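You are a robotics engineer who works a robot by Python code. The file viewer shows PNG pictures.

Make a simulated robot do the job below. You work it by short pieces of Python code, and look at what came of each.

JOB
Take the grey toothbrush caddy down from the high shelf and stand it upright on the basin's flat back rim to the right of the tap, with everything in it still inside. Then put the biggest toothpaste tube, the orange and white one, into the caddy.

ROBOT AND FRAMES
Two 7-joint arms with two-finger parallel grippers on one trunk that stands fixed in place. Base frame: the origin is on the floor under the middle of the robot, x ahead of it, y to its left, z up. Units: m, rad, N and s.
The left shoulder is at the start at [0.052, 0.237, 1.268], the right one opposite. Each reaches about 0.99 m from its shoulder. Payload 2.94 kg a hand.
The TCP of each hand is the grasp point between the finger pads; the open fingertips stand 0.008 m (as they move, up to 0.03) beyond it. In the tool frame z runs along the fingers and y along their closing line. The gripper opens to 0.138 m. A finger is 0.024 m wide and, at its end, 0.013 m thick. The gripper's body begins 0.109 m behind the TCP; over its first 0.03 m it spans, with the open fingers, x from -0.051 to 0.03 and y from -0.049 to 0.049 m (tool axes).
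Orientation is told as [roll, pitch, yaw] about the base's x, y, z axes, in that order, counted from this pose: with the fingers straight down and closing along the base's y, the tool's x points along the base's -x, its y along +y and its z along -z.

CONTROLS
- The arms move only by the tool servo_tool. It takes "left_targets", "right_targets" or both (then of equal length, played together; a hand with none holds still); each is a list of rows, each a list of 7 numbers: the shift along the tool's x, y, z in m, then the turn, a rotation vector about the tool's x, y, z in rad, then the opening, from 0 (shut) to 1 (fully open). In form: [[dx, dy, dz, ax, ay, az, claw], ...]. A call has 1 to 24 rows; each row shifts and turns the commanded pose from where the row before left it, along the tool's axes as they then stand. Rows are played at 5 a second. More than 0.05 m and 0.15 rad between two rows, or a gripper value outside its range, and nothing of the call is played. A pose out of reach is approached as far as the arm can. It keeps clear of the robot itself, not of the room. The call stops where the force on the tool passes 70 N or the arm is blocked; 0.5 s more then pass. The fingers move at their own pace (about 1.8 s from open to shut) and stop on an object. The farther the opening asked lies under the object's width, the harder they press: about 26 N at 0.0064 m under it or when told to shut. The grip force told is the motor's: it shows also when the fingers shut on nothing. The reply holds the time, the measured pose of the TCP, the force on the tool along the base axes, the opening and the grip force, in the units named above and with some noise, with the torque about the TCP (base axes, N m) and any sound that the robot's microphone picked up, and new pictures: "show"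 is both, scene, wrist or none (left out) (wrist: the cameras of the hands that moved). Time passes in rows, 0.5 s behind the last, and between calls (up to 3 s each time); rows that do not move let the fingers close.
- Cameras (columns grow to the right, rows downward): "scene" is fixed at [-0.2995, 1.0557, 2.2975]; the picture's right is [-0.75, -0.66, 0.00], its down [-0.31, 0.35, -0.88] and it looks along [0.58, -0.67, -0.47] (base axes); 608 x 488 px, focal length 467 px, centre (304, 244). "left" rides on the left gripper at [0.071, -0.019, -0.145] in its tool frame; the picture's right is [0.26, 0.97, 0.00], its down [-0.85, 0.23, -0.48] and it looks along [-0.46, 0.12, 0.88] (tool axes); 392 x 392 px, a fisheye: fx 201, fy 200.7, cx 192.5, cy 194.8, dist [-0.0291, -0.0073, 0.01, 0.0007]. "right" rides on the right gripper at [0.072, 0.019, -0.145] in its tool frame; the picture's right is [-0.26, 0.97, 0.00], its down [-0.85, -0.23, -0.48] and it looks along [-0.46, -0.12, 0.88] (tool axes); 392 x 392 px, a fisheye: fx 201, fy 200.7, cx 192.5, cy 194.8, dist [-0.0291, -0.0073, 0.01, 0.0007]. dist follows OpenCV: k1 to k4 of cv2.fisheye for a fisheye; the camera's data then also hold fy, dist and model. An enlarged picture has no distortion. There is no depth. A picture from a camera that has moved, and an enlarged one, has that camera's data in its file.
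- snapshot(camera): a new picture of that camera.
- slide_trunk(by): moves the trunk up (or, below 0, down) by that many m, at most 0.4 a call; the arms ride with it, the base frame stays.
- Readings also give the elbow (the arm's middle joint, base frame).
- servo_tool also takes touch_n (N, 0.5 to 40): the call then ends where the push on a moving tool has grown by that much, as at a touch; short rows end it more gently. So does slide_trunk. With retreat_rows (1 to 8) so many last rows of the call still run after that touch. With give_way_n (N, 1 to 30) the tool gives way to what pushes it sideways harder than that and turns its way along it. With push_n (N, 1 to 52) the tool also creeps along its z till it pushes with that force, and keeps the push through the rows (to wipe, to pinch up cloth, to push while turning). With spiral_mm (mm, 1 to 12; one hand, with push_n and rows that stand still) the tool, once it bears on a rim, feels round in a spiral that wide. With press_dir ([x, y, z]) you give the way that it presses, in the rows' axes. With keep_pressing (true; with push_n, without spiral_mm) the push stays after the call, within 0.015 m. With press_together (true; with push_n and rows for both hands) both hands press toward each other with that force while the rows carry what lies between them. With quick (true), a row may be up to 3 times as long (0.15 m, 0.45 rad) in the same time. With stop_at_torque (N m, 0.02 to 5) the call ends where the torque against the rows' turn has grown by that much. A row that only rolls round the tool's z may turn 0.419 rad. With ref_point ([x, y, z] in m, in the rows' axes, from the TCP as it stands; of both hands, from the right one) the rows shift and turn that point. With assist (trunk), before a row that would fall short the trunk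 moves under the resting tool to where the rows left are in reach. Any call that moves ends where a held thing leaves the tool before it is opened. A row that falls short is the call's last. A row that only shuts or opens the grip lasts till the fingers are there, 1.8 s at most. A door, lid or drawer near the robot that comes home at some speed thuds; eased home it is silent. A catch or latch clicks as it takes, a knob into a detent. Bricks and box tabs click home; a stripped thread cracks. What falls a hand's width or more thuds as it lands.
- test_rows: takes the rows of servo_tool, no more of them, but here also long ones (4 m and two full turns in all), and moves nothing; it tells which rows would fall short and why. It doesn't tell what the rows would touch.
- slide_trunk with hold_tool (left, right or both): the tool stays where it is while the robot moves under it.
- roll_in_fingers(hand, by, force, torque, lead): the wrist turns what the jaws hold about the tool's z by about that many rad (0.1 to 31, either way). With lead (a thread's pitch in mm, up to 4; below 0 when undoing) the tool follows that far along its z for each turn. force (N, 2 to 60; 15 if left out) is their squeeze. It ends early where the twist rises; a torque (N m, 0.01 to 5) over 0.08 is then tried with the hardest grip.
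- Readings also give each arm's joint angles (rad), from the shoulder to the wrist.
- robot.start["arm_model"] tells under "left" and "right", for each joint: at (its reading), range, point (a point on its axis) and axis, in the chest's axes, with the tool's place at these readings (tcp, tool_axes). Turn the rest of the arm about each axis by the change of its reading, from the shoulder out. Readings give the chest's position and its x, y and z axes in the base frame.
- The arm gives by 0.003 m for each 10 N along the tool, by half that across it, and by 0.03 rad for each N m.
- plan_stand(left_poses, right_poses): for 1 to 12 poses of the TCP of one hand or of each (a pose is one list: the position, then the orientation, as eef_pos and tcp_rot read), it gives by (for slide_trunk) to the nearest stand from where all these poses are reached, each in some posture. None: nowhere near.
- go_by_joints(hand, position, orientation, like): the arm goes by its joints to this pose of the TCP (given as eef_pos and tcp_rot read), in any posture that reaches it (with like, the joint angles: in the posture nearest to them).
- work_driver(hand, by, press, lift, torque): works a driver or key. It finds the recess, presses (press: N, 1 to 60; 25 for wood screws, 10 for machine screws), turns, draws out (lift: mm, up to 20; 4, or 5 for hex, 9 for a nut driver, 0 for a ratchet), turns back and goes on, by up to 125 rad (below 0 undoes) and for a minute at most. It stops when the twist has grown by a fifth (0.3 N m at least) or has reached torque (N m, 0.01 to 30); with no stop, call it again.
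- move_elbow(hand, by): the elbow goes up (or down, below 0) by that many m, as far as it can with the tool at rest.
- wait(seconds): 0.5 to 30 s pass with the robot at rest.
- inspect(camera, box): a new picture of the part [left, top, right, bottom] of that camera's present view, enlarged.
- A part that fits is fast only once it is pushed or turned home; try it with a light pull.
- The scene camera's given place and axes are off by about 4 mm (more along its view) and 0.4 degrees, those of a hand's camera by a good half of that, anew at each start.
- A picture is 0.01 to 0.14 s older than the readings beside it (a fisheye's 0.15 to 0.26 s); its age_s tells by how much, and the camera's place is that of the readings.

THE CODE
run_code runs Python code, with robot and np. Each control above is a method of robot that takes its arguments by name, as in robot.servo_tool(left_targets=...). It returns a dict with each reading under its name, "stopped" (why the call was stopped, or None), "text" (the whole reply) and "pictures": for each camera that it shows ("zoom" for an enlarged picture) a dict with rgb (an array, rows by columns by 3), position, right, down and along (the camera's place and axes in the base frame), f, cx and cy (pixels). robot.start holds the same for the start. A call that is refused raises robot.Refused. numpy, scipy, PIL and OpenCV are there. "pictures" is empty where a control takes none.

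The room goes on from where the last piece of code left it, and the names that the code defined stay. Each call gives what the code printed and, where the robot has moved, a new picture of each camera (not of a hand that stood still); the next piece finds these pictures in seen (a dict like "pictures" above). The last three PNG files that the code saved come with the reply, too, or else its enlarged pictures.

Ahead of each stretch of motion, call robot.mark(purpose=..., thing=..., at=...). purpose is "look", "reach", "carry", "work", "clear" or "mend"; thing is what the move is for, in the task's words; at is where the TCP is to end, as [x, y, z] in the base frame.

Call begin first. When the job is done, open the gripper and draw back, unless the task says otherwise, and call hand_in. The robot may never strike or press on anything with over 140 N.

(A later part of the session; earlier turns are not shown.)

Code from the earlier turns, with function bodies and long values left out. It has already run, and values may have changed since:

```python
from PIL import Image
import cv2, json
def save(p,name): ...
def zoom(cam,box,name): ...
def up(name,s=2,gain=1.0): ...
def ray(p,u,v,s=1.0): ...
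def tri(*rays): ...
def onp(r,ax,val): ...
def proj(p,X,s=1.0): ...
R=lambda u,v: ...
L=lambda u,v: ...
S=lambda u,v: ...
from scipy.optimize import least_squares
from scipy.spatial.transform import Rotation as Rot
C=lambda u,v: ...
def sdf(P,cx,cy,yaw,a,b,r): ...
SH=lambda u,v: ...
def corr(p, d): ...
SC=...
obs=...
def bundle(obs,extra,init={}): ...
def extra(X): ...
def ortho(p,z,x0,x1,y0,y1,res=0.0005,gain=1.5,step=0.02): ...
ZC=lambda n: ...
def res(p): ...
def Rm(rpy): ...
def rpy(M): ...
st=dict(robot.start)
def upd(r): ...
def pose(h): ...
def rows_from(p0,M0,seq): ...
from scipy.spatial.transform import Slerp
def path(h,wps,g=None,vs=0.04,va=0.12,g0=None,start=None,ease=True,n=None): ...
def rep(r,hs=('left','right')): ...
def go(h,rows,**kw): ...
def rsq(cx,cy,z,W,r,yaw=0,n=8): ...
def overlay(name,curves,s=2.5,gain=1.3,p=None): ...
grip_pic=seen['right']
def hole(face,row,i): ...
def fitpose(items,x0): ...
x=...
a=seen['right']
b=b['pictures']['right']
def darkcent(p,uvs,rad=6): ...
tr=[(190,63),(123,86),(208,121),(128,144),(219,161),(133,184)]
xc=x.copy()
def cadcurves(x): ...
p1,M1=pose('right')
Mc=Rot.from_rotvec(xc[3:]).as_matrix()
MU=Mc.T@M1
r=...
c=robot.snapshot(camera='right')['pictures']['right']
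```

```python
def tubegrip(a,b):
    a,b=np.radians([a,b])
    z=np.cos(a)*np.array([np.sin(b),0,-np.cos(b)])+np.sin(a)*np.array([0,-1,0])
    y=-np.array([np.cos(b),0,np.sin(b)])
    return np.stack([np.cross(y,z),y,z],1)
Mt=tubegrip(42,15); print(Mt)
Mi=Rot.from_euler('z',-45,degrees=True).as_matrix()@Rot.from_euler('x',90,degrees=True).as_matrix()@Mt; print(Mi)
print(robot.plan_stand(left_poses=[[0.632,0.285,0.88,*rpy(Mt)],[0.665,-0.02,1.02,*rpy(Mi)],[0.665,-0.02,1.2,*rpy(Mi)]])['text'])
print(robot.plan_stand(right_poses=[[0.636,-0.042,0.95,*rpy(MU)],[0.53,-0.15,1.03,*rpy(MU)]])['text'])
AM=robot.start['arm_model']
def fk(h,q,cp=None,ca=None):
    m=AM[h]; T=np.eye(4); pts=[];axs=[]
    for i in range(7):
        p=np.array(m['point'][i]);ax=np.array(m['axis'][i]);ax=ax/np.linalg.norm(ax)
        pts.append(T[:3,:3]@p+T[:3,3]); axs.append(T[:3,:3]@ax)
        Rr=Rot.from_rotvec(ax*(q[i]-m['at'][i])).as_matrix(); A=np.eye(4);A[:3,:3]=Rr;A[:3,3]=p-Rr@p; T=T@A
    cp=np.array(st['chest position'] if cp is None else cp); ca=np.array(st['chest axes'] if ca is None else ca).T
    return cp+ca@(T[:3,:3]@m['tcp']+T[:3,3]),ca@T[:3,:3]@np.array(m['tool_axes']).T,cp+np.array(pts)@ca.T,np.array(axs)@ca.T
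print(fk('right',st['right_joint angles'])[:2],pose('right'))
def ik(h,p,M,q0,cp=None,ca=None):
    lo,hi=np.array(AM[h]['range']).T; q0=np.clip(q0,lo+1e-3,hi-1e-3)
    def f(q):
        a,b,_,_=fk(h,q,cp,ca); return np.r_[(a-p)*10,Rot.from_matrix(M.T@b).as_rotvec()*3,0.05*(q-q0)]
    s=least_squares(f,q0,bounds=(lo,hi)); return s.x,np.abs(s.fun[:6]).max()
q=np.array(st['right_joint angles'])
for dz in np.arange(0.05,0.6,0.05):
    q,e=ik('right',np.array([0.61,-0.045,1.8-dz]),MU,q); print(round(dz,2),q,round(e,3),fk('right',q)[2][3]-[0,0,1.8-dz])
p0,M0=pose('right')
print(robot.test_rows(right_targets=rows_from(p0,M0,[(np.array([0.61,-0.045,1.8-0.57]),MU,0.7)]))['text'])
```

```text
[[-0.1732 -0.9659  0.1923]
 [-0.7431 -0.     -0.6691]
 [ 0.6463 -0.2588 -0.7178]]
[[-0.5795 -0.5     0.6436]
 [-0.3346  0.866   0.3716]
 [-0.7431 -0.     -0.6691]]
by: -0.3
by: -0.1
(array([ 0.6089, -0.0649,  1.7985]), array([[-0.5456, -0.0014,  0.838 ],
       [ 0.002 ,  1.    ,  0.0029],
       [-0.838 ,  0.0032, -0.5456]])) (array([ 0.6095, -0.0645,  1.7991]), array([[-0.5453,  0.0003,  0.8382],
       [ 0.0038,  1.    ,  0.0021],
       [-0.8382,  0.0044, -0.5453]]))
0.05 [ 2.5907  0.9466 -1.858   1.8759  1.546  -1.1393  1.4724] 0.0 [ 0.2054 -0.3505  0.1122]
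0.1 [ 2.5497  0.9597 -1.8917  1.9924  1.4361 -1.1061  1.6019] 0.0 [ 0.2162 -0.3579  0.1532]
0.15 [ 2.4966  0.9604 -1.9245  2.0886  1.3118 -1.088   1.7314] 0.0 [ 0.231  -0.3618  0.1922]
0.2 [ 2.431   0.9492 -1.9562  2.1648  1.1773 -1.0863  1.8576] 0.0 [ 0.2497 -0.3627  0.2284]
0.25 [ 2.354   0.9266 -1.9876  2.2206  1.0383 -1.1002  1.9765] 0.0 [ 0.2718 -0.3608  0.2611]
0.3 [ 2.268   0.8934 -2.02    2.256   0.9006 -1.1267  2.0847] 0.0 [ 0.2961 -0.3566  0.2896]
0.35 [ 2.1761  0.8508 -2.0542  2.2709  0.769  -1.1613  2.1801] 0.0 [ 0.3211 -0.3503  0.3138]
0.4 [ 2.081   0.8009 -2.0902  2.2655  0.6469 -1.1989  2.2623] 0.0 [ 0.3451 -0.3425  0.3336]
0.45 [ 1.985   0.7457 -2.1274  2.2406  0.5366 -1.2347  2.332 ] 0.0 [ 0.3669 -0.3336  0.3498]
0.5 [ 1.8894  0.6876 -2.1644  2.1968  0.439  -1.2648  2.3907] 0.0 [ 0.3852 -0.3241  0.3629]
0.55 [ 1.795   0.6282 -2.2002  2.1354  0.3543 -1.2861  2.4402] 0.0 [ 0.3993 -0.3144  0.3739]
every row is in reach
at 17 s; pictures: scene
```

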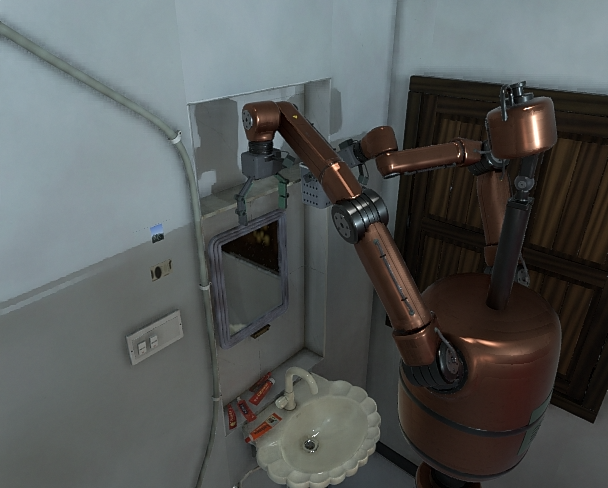

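```python
off=Mc.T@(p1-xc[:3]); print(off)
tgt=np.array([0.642,-0.050,0.849])+off
robot.mark(purpose='carry',thing='grey toothbrush caddy',at=[float(v) for v in tgt])
r=upd(robot.slide_trunk(by=-0.35)); rep(r)
c=robot.snapshot(camera='right')['pictures']['right']; dd=darkcent(c,tr)-darkcent(a,tr); print(dd)
if r['stopped'] is None and np.median(np.abs(dd))<1.5:
    rows=path('right',[([0.622,-0.05,1.25],MU),([tgt[0]-0.002,tgt[1],0.985],MU)],vs=0.032)
    t=robot.test_rows(right_targets=rows)['text']; print(len(rows),t)
    if 'every row' in t: go('right',rows)
```

```text
[-0.0055  0.0023  0.1049]
stopped: None t 22.2
left [0.5547, 0.2483, 1.4281] [0.0, -0.006, -0.001] [0.4, -0.6, 0.1] [-0.01, 0.01, -0.02] 0.1379 0.1 [2.709, 0.892, -2.084, 0.977, 2.512, -2.009, 0.529] [0.249, 0.3308, 1.5122]
right [0.6102, -0.066, 1.4491] [0.008, -0.995, -0.008] [0.0, 0.0, -0.9] [0.0, -0.08, -0.03] 0.1135 25.6 [2.192, 0.948, -1.038, 1.848, 1.316, -1.752, 1.337] [0.3458, -0.3745, 1.4134]
{'trunk travel left (down, up)': [-0.331, 0.403], 'chest position': [0.0353, -0.0004, 1.161], 'chest axes': [[0.9952, 0.0, -0.0978], [0.0, 1.0, 0.0], [0.0978, 0.0, 0.9952]]}
[[ 0.0026  0.1029]
 [-0.3077 -0.0886]
 [-0.575  -0.0084]
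 [-0.0136  0.2656]
 [-0.4018 -0.6404]
 [-0.3301 -0.0062]]
17 every row is in reach
stopped: None t 26.4
right [0.6314, -0.0469, 0.9845] [-0.002, -0.992, 0.01] [0.1, 0.4, -0.5] [0.01, -0.03, 0.02] 0.1135 25.5 [1.506, 0.822, -1.564, 2.262, 0.396, -1.585, 1.894] [0.4196, -0.3991, 1.172]
{"right joints allow a turn about the tool's z of": [2.618, -5.76], 'trunk travel left (down, up)': [-0.331, 0.403], 'chest position': [0.0354, -0.0004, 1.1606], 'chest axes': [[0.9952, 0.0, -0.098], [0.0, 1.0, 0.0], [0.098, 0.0, 0.9952]]}
at 26 s; pictures: scene, right, left
```

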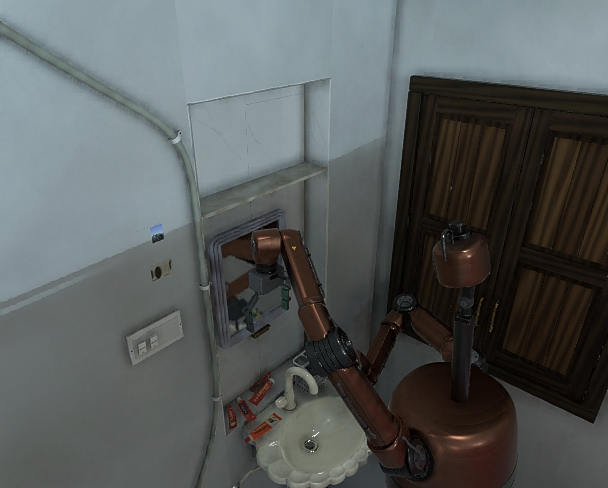

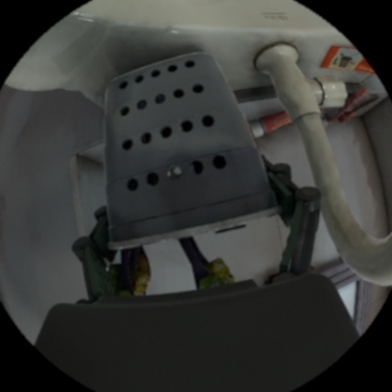

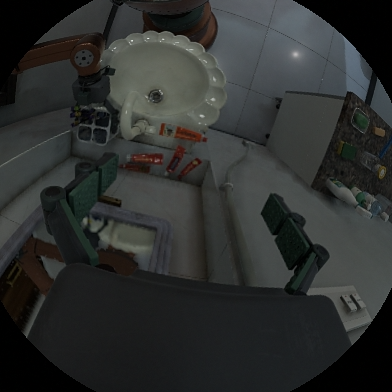

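```python
zoom('left',[62,85,152,155],'l_p'); up('l_p',2.5,1.7)
zoom('scene',[255,345,345,425],'s_p'); up('s_p',2,1.8)
zoom('right',[170,5,385,170],'r_p'); up('r_p',2.5,1.6)
```

```text
l_p (392, 392, 3) {'position': array([0.4834, 0.23  , 1.5715]), 'right': array([-0.2623,  0.965 , -0.0013]), 'down': array([0.8462, 0.2307, 0.4803]), 'along': array([ 0.4638,  0.1249, -0.8771]), 'f': 564.6, 'cx': 509.2, 'cy': 468.2, 'age_s': 0.219}
s_p (488, 608, 3) {'position': array([-0.2995,  1.0557,  2.2975]), 'right': array([-0.7526, -0.6585,  0.    ]), 'down': array([-0.3073,  0.3512, -0.8845]), 'along': array([ 0.5824, -0.6656, -0.4666]), 'f': 2847.3, 'cx': 328.4, 'cy': -616.1, 'age_s': 0.035}
r_p (392, 392, 3) {'position': array([ 0.4702, -0.0295,  1.0039]), 'right': array([0.135 , 0.9663, 0.2192]), 'down': array([ 0.0666, -0.2296,  0.971 ]), 'along': array([ 0.9887, -0.1165, -0.0953]), 'f': 169.1, 'cx': 29.3, 'cy': 362.3, 'age_s': 0.22}
at 26 s; pictures: l_p.png, s_p.png, r_p.png
```

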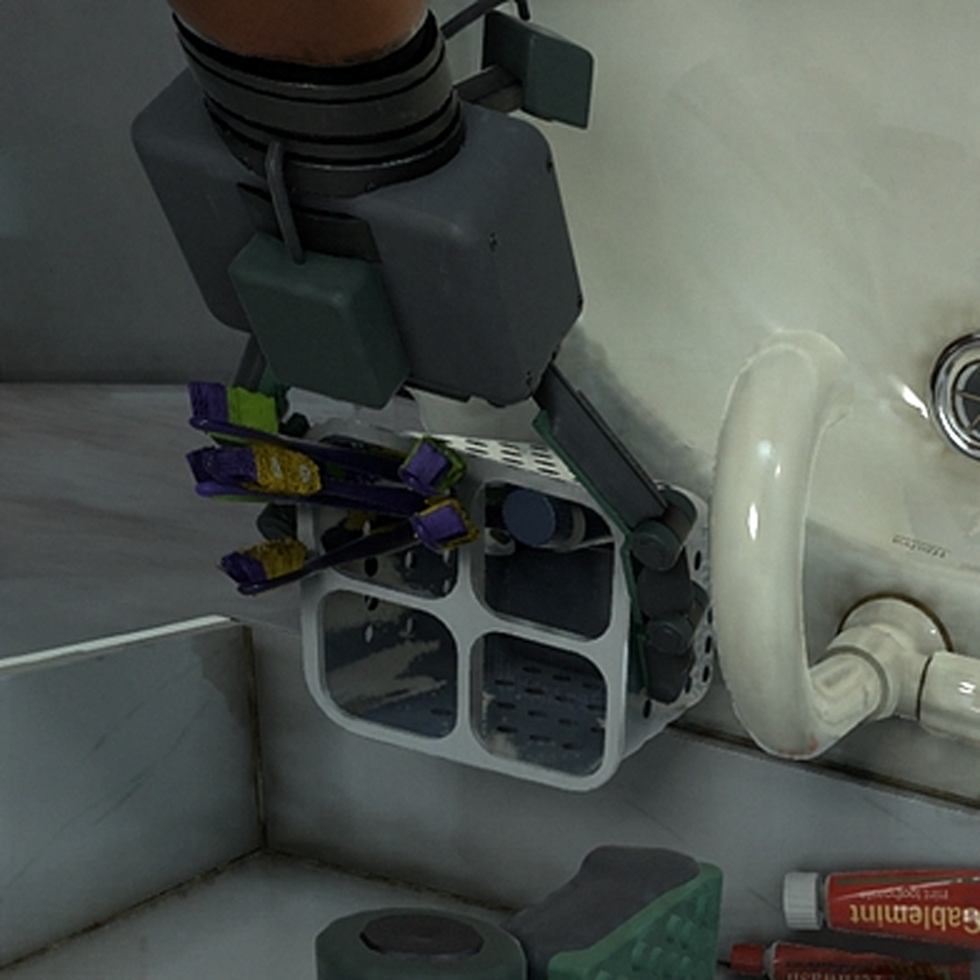

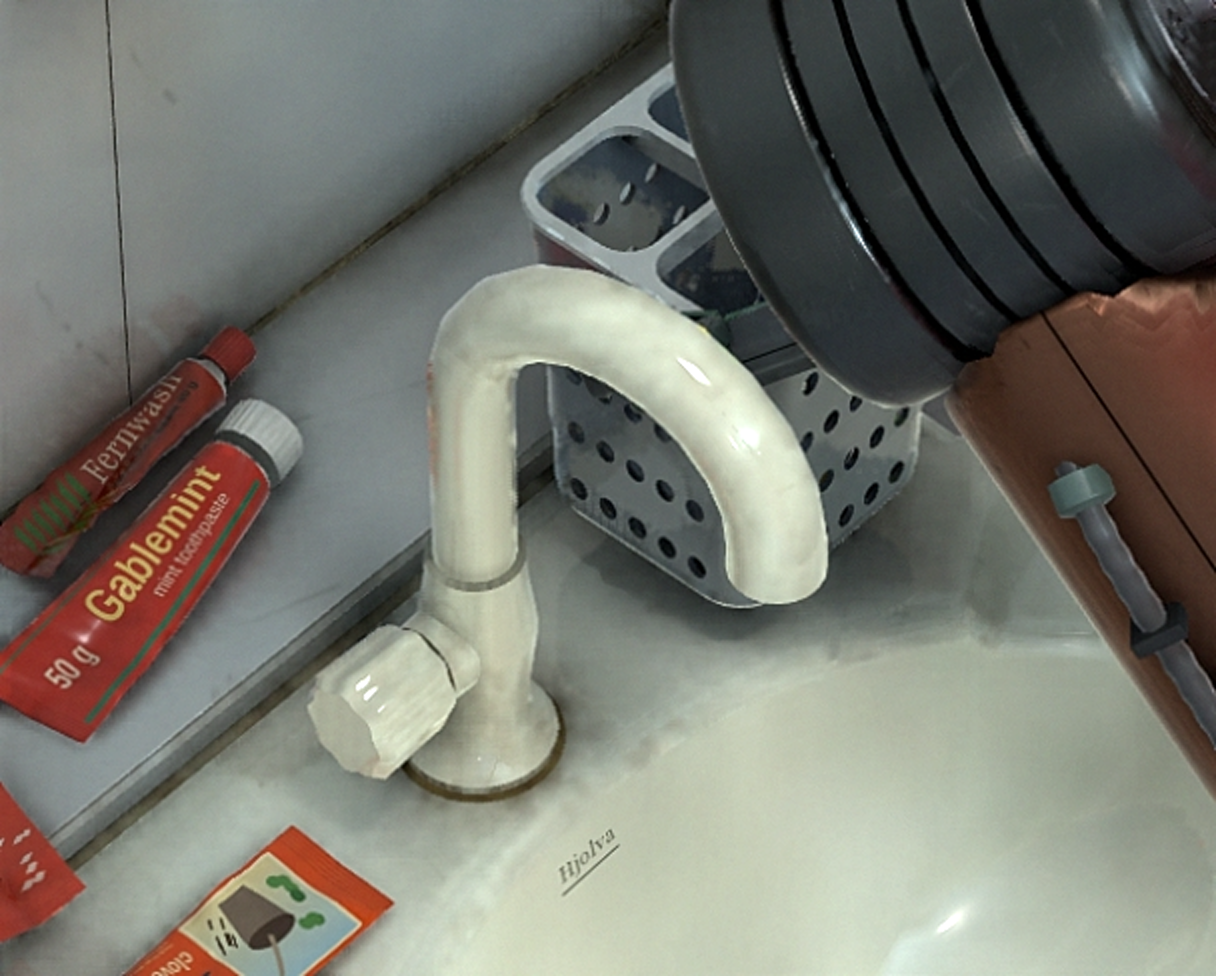

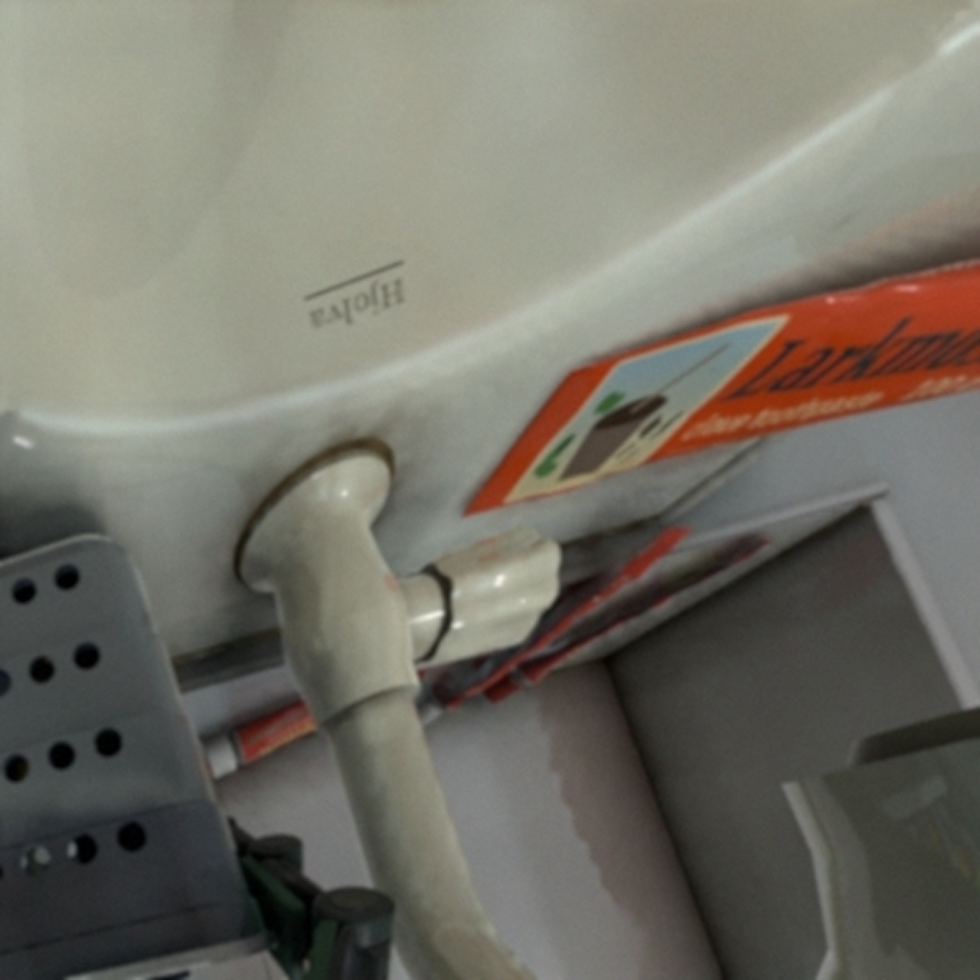

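```python
SC.update(r_p=2.5,l_p=2.5,s_p=2)
obs['crimpF']=[('l_b2',611,500),('s_tube',712,279),('r_p',572,372)]
obs['crimpB']=[('l_b2',597,573),('s_tube',590,185),('r_p',462,517)]
obs['lab1'].append(('r_p',792,316)); obs['lab2'].append(('r_p',642,465))
obs['logoA']=[('r_p',305,299),('s_rim',314,906)]; obs['logoB']=[('r_p',403,261),('s_rim',258,955)]
obs['ledgeFL'].append(('r_p',869,500)); obs['ledgeBL'].append(('r_p',606,660))
D,X=bundle(obs,extra); print(D)
for k in ['capend','crimpF','crimpB','lab1','lab2','basinBR','ledgeFL','hes c1','hes c2']: print(k,X[k])
ring={'r_p':[(237,565),(255,515),(300,470),(345,444),(380,442),(392,465)],'s_rim':[(105,835),(140,855),(180,861),(225,847),(255,812),(258,785)],'r_rim':[(700,450),(720,385),(770,354),(825,364),(730,508)]}
def fr(p):
    return [np.linalg.norm(onp(ray(ZC(n),u,v,SC[n]),2,p[2])[:2]-p[:2])-p[3] for n in ring for u,v in ring[n]]
s_=least_squares(fr,[0.64,0.075,0.85,0.028]); print('ring',s_.x,np.abs(s_.fun).max())
it=[(ZC('r_p'),2.5,hole('F',r_,i),uv) for r_,i,uv in [(0,4,(67,577)),(0,3,(23,591)),(1,4,(86,656)),(1,3,(41,669)),(2,4,(108,742)),(2,3,(61,755)),(2,2,(16,768)),(3,4,(132,836))]]
it+=[(ZC('s_p'),2,hole('L',r_,i),uv) for r_,i,uv in [(0,4,(579,489)),(0,3,(608,508)),(0,2,(638,528)),(0,1,(667,547)),(0,0,(697,567)),(1,4,(576,432)),(1,0,(695,510))]]
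print(fitpose(it,[0.64,-0.05,0.88,0,0,0]))
p2,M2=pose('right'); Mc2=M2@MU.T; print(p2-Mc2@off,Rot.from_matrix(Mc2).as_rotvec())
im=ortho(ZC('r_rim'),s_.x[2],0.53,0.73,-0.16,0.12,res=0.0003,gain=1.4)
cs=rsq(0.642,-0.05,0,0.097,0.02)
cv2.polylines(im,[np.round(np.c_[(0.12-cs[:,1])/0.0003,(0.73-cs[:,0])/0.0003]).astype(np.int32)],False,(255,0,0),1)
Image.fromarray(im).save('o.png')
```

```text
cost 26.17691985137713 189
{'s': array([-0.0012,  0.0015,  0.0065,  0.0013, -0.0013, -0.0001]), 'r': array([ 0.0003, -0.0022,  0.0013,  0.0087,  0.0053, -0.0026]), 'l': array([-0.0007,  0.    , -0.0004, -0.0001, -0.0023, -0.0016])}
capend [0.6266 0.3187 0.8807]
crimpF [0.6108 0.1471 0.8589]
crimpB [0.6554 0.1466 0.8608]
lab1 [0.6104 0.2046 0.8648]
lab2 [0.6481 0.2042 0.8677]
basinBR [ 0.6983 -0.1168  0.8585]
ledgeFL [0.6994 0.3506 0.8789]
hes c1 [0.669  0.2248 0.8876]
hes c2 [0.679  0.2546 0.8809]
ring [0.6373 0.078  0.8583 0.0273] 0.0008127184462468559
(array([ 0.6384, -0.0479,  0.8793, -0.0065, -0.0133,  0.0264]), np.float64(1.6854898849010995))
[ 0.6368 -0.0496  0.8796] [-0.0039  0.001   0.0016]
at 26 s; pictures: o.png
```

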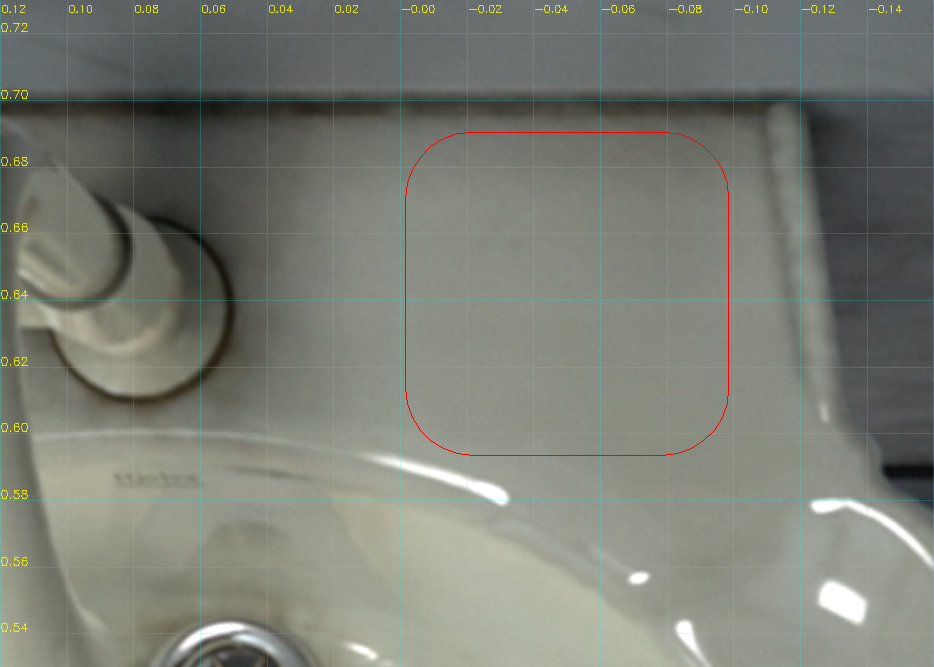

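```python
p2,M2=pose('right')
robot.mark(purpose='carry',thing='grey toothbrush caddy',at=[0.633,-0.047,0.962])
seq=[(p2+np.array([0.002*min(1,(i+1)/3),0,-d]),M2,0.7) for i,d in enumerate([.005,.01,.014,.017,.019,.021,.023,.025,.027,.029,.031,.033,.035])]
r=go('right',rows_from(p2,M2,seq),touch_n=2.5)
c=robot.snapshot(camera='right')['pictures']['right']; print(darkcent(c,tr)-darkcent(a,tr))
zoom('scene',[275,355,345,415],'s_q'); up('s_q',2,1.8)
zoom('right',[60,10,310,200],'r_q'); up('r_q',2.5,1.7)
```

```text
stopped: stopped in row 9 (right hand): the force on the tool changed by as much as was asked; the commanded pose now lies on the row's line, as far along as the tool got t 28.8
right [0.6357, -0.0462, 0.9625] [-0.003, -0.987, 0.012] [-0.9, 0.0, 0.8] [-0.03, 0.1, 0.01] 0.1135 25.8 [1.482, 0.806, -1.595, 2.234, 0.356, -1.566, 1.908] [0.4189, -0.3978, 1.1564]
{"right joints allow a turn about the tool's z of": [2.443, -5.76], 'trunk travel left (down, up)': [-0.331, 0.403], 'chest position': [0.036, 0.001, 1.1608], 'chest axes': [[0.9952, 0.0, -0.0983], [0.0, 1.0, 0.0], [0.0983, 0.0, 0.9952]], 'stopped in row 9 (right hand)': "the force on the tool changed by as much as was asked; the commanded pose now lies on the row's line, as far along as the tool got"}
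[[-0.1555 -0.0431]
 [-0.5749 -0.2325]
 [-0.6777 -0.0448]
 [-0.3209  0.203 ]
 [-0.4009 -0.7927]
 [-0.3749  0.0931]]
s_q (488, 608, 3) {'position': array([-0.2995,  1.0557,  2.2975]), 'right': array([-0.7526, -0.6585,  0.    ]), 'down': array([-0.3073,  0.3512, -0.8845]), 'along': array([ 0.5824, -0.6656, -0.4666]), 'f': 3796.4, 'cx': 255.2, 'cy': -902.8, 'age_s': 0.028}
r_q (392, 392, 3) {'position': array([ 0.4749, -0.028 ,  0.9829]), 'right': array([0.1347, 0.9666, 0.218 ]), 'down': array([ 0.0736, -0.2292,  0.9706]), 'along': array([ 0.9881, -0.1148, -0.102 ]), 'f': 91.4, 'cx': 195.8, 'cy': 195.8, 'age_s': 0.213}
at 29 s; pictures: scene, right, s_q.png, r_q.png
```

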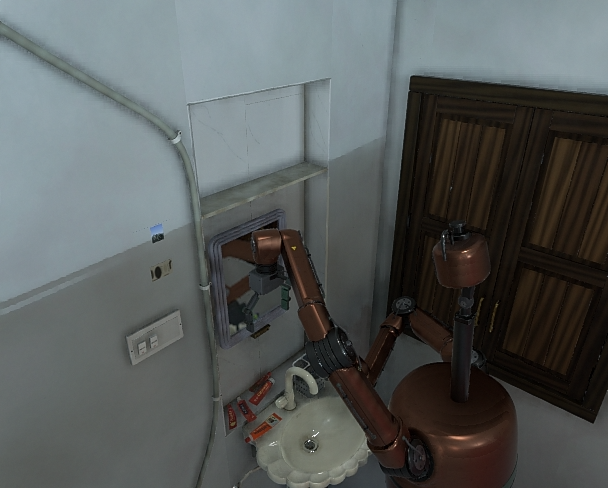

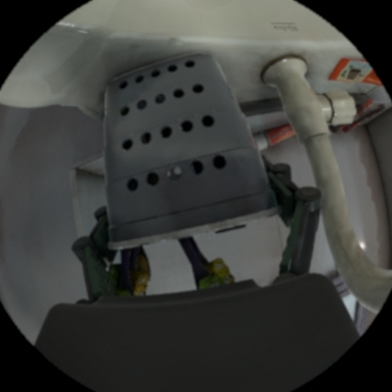

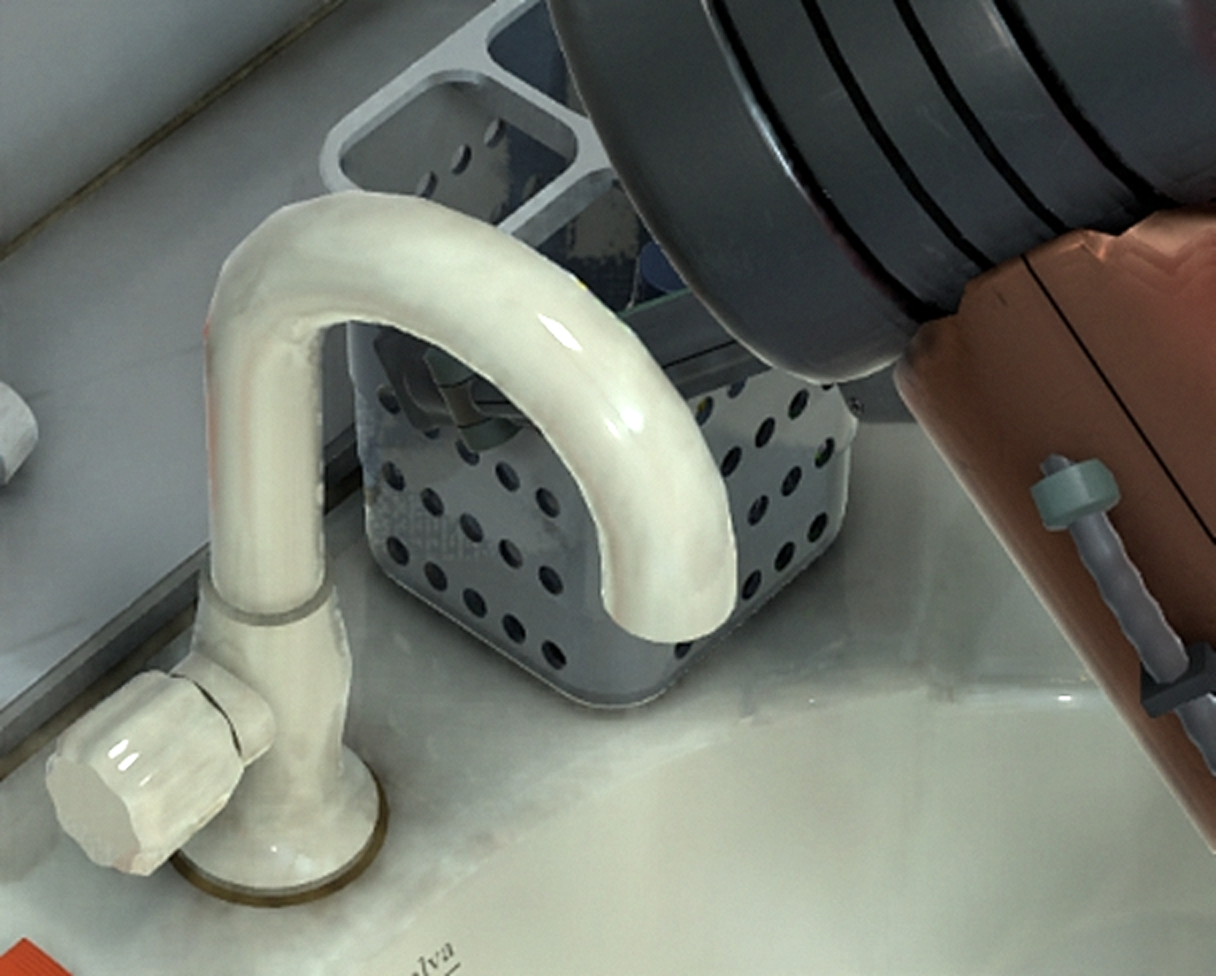

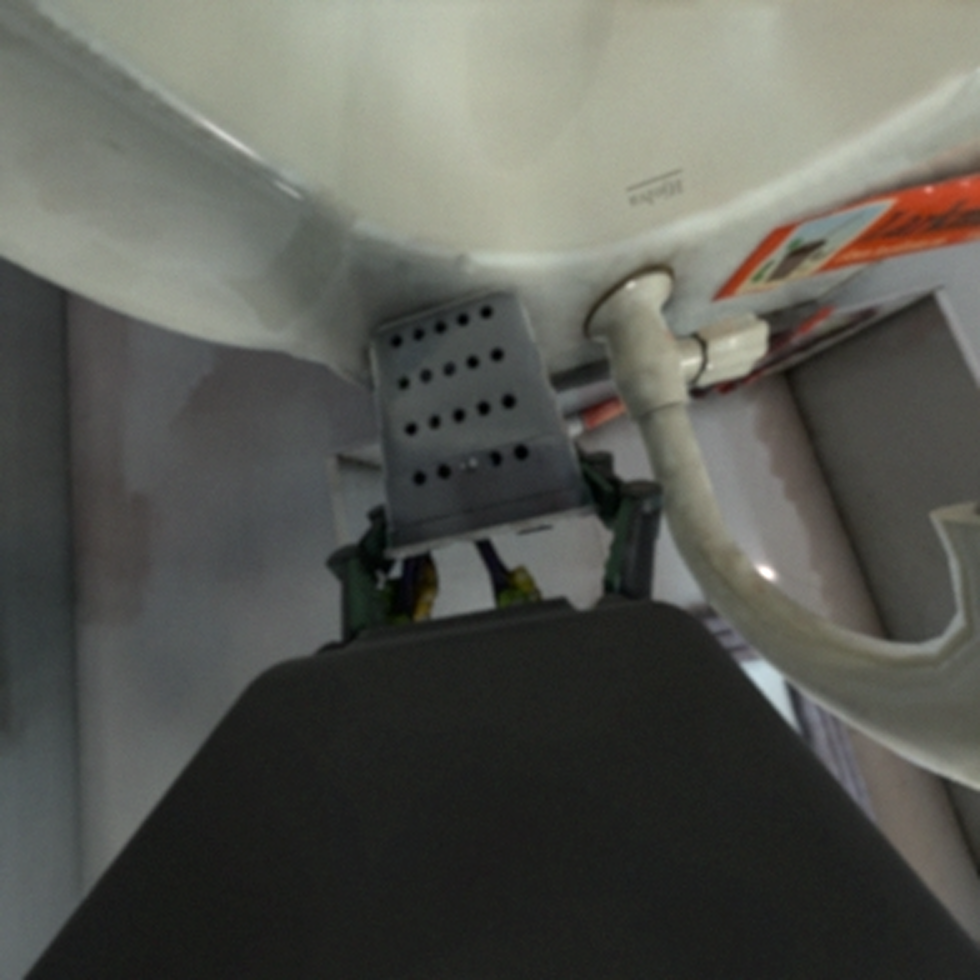

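```python
sc=corr(robot.start['pictures']['scene'],D['s'])
print('room corner',onp(ray(sc,390,135),0,0.70),onp(ray(sc,377,250),0,0.70))
print('tap top',tri(ray(ZC('s_p'),560,312,2),ray(ZC('l_p'),757,610,2.5)), onp(ray(ZC('s_p'),560,312,2),1,0.078),onp(ray(ZC('s_p'),650,360,2),1,0.078),onp(ray(ZC('s_p'),778,570,2),1,0.078))
MP=Rm([0,-np.radians(32),0])
rows_back=path('right',[([0.565,-0.047,1.002],Rm([0,-np.radians(53),0.0])),([0.535,-0.10,1.05],Rm([0,-np.radians(42),0])),([0.54,-0.31,1.10],MP)],g0=1.0,vs=0.03,va=0.08)
print(len(rows_back),robot.test_rows(right_targets=rows_back)['text'])
q,e=ik('right',np.array([0.54,-0.31,1.10]),MP,np.array(st['right_joint angles'])); print(q,e,fk('right',q)[2][3])
zoom('left',[145,100,265,210],'l_t'); up('l_t',2.5,1.7)
zoom('scene',[180,370,290,480],'s_t'); up('s_t',2,1.8)
```

```text
room corner [ 0.7    -0.6198  1.7945] [ 0.7    -0.5919  1.2662]
tap top (array([0.5917, 0.0809, 1.0708]), array([0.0041, 0.0041])) [0.5999 0.078  1.0631] [0.5632 0.078  1.0665] [0.5119 0.078  1.0146]
15 right hand would fall short: row 6, 7, 8, 9, 10, 11, 12, 13 (row 6: joint 4, 6 at its end (1 is at the shoulder); short by 0.016 m and 0.035 rad; another posture of the arm reaches the last pose; with assist the robot looks for a place from which the rows are in reach)
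[ 1.7313  1.7276 -1.3164  2.479   1.4424 -1.2652  1.2171] 0.001759221910913212 [ 0.173  -0.5841  1.3009]
l_t (392, 392, 3) {'position': array([0.4832, 0.2301, 1.5714]), 'right': array([-0.2624,  0.965 , -0.0014]), 'down': array([0.8462, 0.2309, 0.4802]), 'along': array([ 0.4638,  0.1248, -0.8772]), 'f': 576.1, 'cx': 151.9, 'cy': 329.9, 'age_s': 0.212}
s_t (488, 608, 3) {'position': array([-0.2995,  1.0557,  2.2975]), 'right': array([-0.7526, -0.6585,  0.    ]), 'down': array([-0.3073,  0.3512, -0.8845]), 'along': array([ 0.5824, -0.6656, -0.4666]), 'f': 2070.7, 'cx': 610.1, 'cy': -559.0, 'age_s': 0.028}
at 29 s; pictures: scene, l_t.png, s_t.png
```

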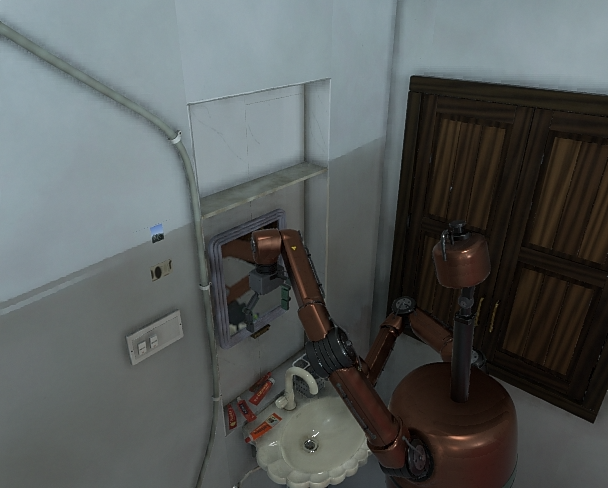

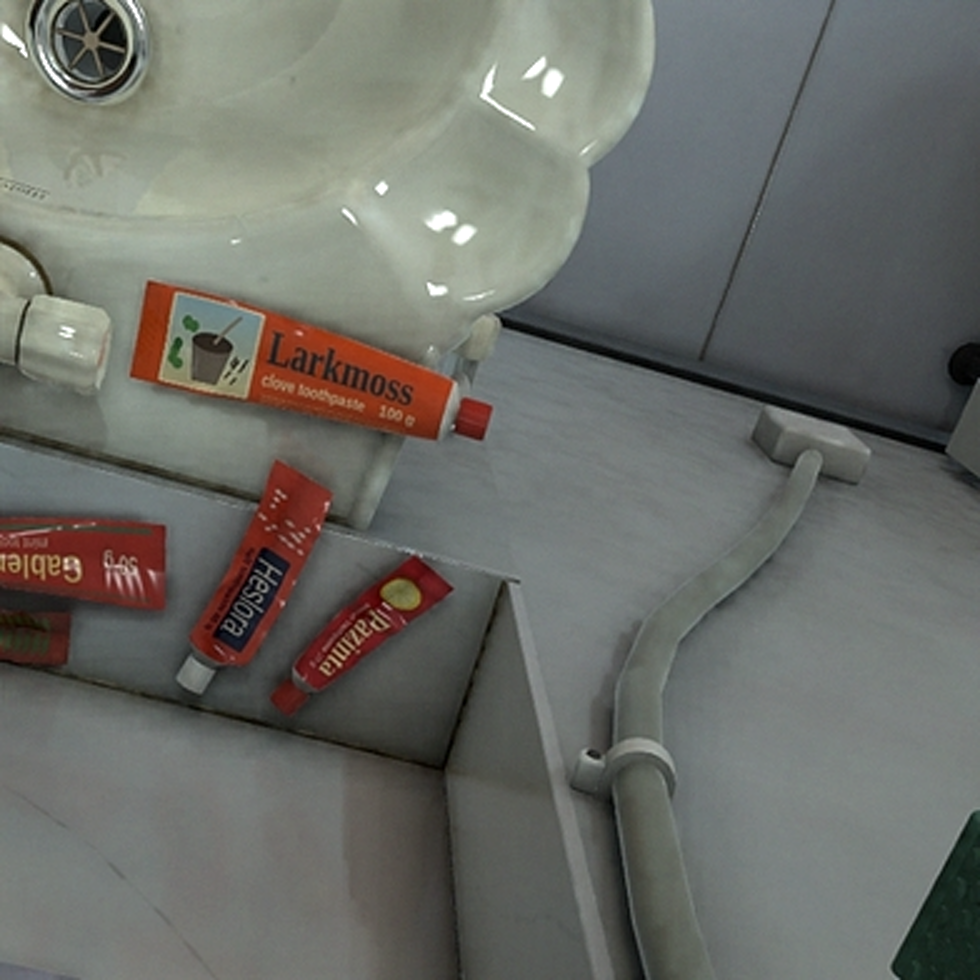

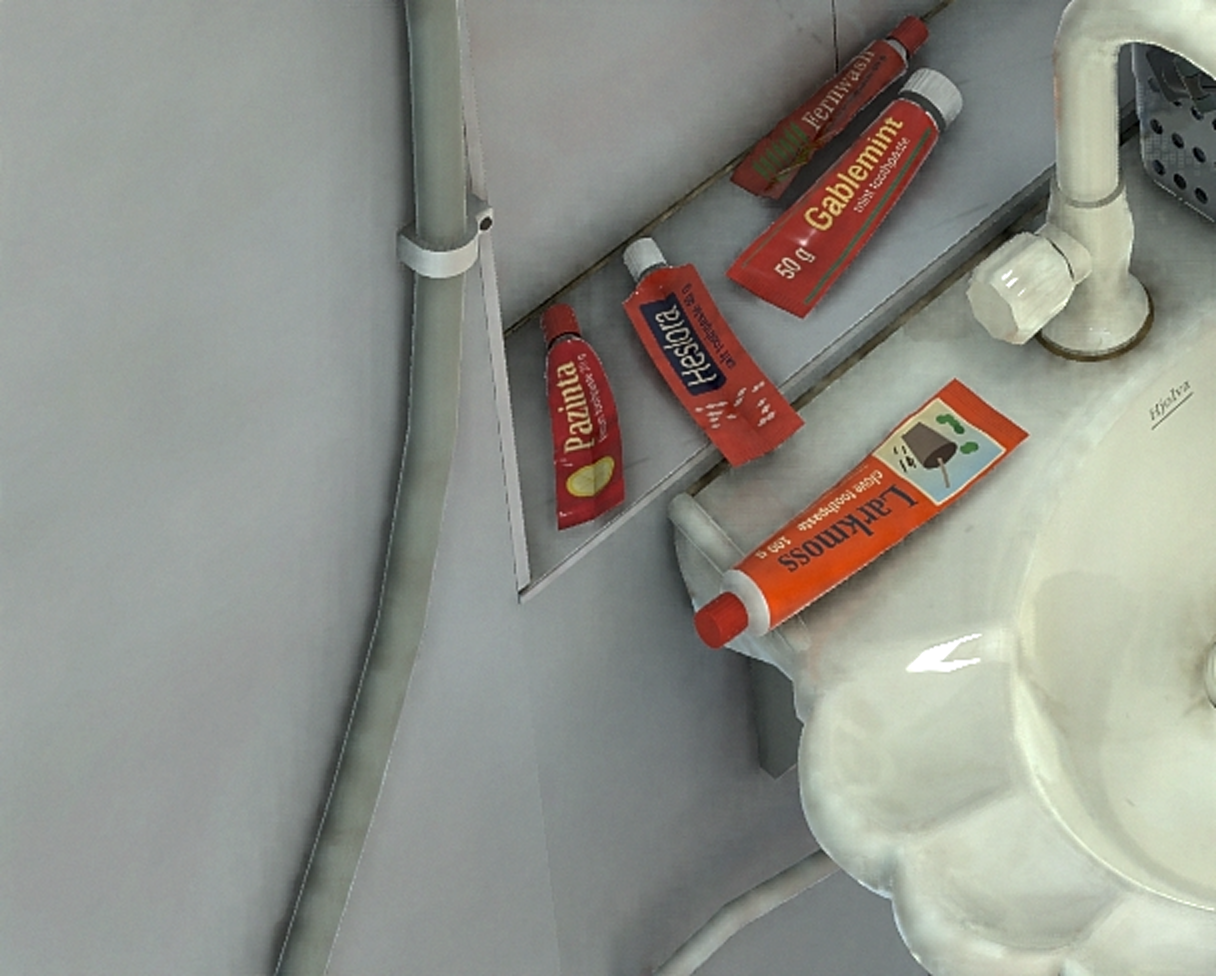

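```python
zoom('left',[62,85,142,150],'l_q'); up('l_q',2.5,1.9)
for uv in [(440,522),(428,465),(245,570),(210,470),(210,405)]:
    print(onp(ray(ZC('l_p'),*uv,2.5),2,0.8793+0.18)-[0.6384,-0.048,0.8793])
print('pipe clip',tri(ray(ZC('l_t'),643,748,2.5),ray(ZC('s_t'),455,260,2)))
rad=np.radians
for name,w in {'a':[([0.575,-0.046,0.96],Rm([0,-rad(54),0])),([0.50,-0.06,0.955],Rm([0,-rad(30),0]))],
 'b':[([0.575,-0.046,0.958],Rm([0,-rad(50),0])),([0.50,-0.06,0.94],Rm([0,-rad(25),0]))],
 'c':[([0.575,-0.046,0.956],Rm([0,-rad(48),0])),([0.53,-0.05,0.95],Rm([0,-rad(35),0])),([0.48,-0.08,0.945],Rm([0,-rad(15),0]))]}.items():
    rows=path('right',w,g0=1.0,vs=0.025,va=0.08)
    print(name,len(rows),robot.test_rows(right_targets=rows)['text'])
    q=np.array(st['right_joint angles'])
    for p_,M_ in w:
        q,e=ik('right',np.array(p_),M_,q); print('  ',q,round(e,3),fk('right',q)[2][3])
```

```text
l_q (392, 392, 3) {'position': array([0.4832, 0.2301, 1.5714]), 'right': array([-0.2624,  0.965 , -0.0014]), 'down': array([0.8462, 0.2309, 0.4802]), 'along': array([ 0.4638,  0.1248, -0.8772]), 'f': 612.4, 'cx': 552.4, 'cy': 500.0, 'age_s': 0.212}
[-0.047   0.0183  0.18  ]
[-0.0635  0.0147  0.18  ]
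[-0.0144 -0.0454  0.18  ]
[-0.0433 -0.0541  0.18  ]
[-0.063  -0.0525  0.18  ]
pipe clip (array([0.6798, 0.3807, 1.0972]), array([0.0015, 0.0015]))
a 10 every row is in reach
   [ 1.4707  0.7918 -1.5954  2.3876  0.3946 -1.7128  1.9763] 0.0 [ 0.4216 -0.3948  1.1522]
   [ 1.5189  0.878  -1.3667  2.5001  1.0017 -1.6567  1.9426] 0.001 [ 0.4122 -0.4156  1.1865]
b 10 every row is in reach
   [ 1.4858  0.806  -1.5584  2.382   0.4972 -1.6769  1.9568] 0.0 [ 0.4209 -0.3974  1.1603]
   [ 1.5116  0.8819 -1.3574  2.4533  1.0819 -1.607   1.8991] 0.001 [ 0.4112 -0.4175  1.1849]
c 12 every row is in reach
   [ 1.4917  0.8118 -1.5422  2.3762  0.5459 -1.6586  1.946 ] 0.0 [ 0.4205 -0.3985  1.1636]
   [ 1.5139  0.8432 -1.4286  2.4387  0.8631 -1.6456  1.933 ] 0.0 [ 0.4175 -0.4054  1.1786]
   [ 1.5167  0.9529 -1.2676  2.4352  1.3337 -1.5677  1.8063] 0.001 [ 0.3987 -0.4384  1.1982]
at 29 s; pictures: scene, l_q.png
```

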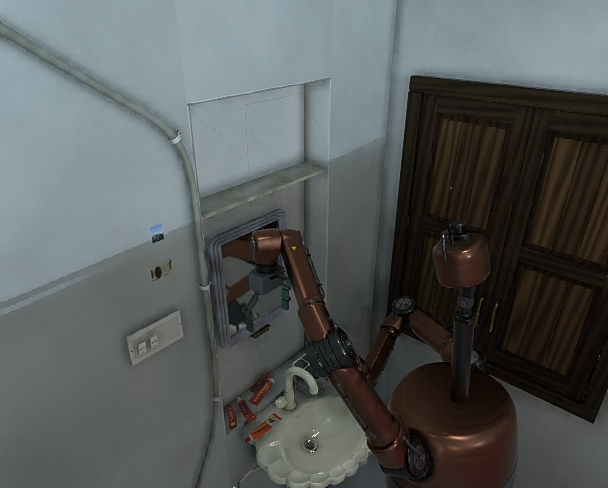

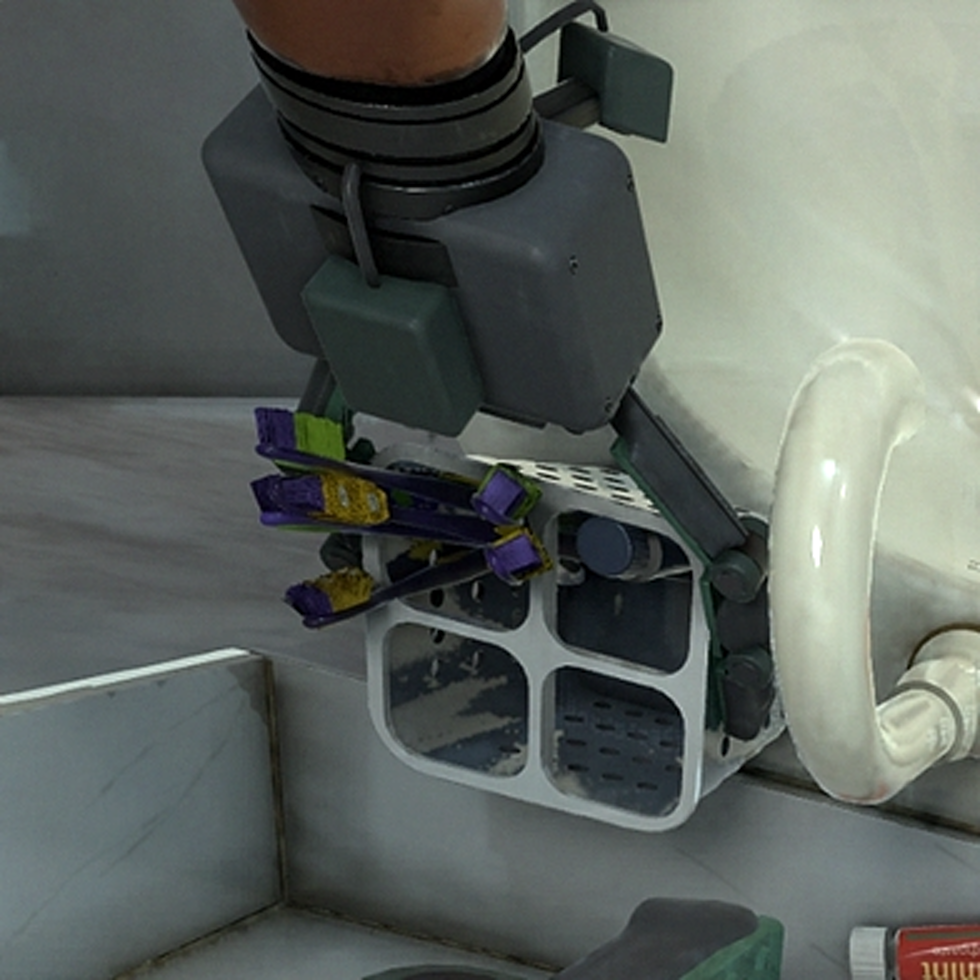

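```python
w=[([0.575,-0.046,0.958],Rm([0,-rad(51),0])),([0.53,-0.052,0.95],Rm([0,-rad(37),0])),([0.48,-0.075,0.94],Rm([0,-rad(20),0]))]
rows=path('right',w,g0=1.0,vs=0.025,va=0.08)
t=robot.test_rows(right_targets=rows)['text']; print(t)
if 'every row' in t:
    robot.mark(purpose='clear',thing='grey toothbrush caddy',at=[0.48,-0.075,0.94])
    r=go('right',[[0,0,0,0,0,0,0.87],[0,0,0,0,0,0,1.0]]+rows)
    zoom('left',[62,85,142,150],'l_q'); up('l_q',2.5,1.9)
    zoom('scene',[275,355,345,415],'s_q'); up('s_q',2,1.8)
```

```text
every row is in reach
stopped: None t 33.6
right [0.48, -0.0766, 0.9389] [0.005, -0.35, 0.0] [-0.1, 0.4, -0.5] [0.0, 0.01, -0.02] 0.1376 0.0 [1.487, 0.932, -1.292, 2.489, 1.194, -1.6, 1.868] [0.4032, -0.4383, 1.1816]
{"right joints allow a turn about the tool's z of": [1.222, -5.061], 'trunk travel left (down, up)': [-0.331, 0.403], 'chest position': [0.0361, 0.0005, 1.1589], 'chest axes': [[0.9951, 0.0, -0.0991], [0.0, 1.0, 0.0], [0.0991, 0.0, 0.9951]]}
l_q (392, 392, 3) {'position': array([0.4832, 0.2301, 1.5715]), 'right': array([-0.2623,  0.965 , -0.0014]), 'down': array([0.8462, 0.2308, 0.4804]), 'along': array([ 0.4639,  0.1248, -0.8771]), 'f': 612.4, 'cx': 552.4, 'cy': 500.0, 'age_s': 0.231}
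s_q (488, 608, 3) {'position': array([-0.2995,  1.0557,  2.2975]), 'right': array([-0.7526, -0.6585,  0.    ]), 'down': array([-0.3073,  0.3512, -0.8845]), 'along': array([ 0.5824, -0.6656, -0.4666]), 'f': 3796.4, 'cx': 255.2, 'cy': -902.8, 'age_s': 0.014}
at 34 s; pictures: scene, right, l_q.png, s_q.png
```

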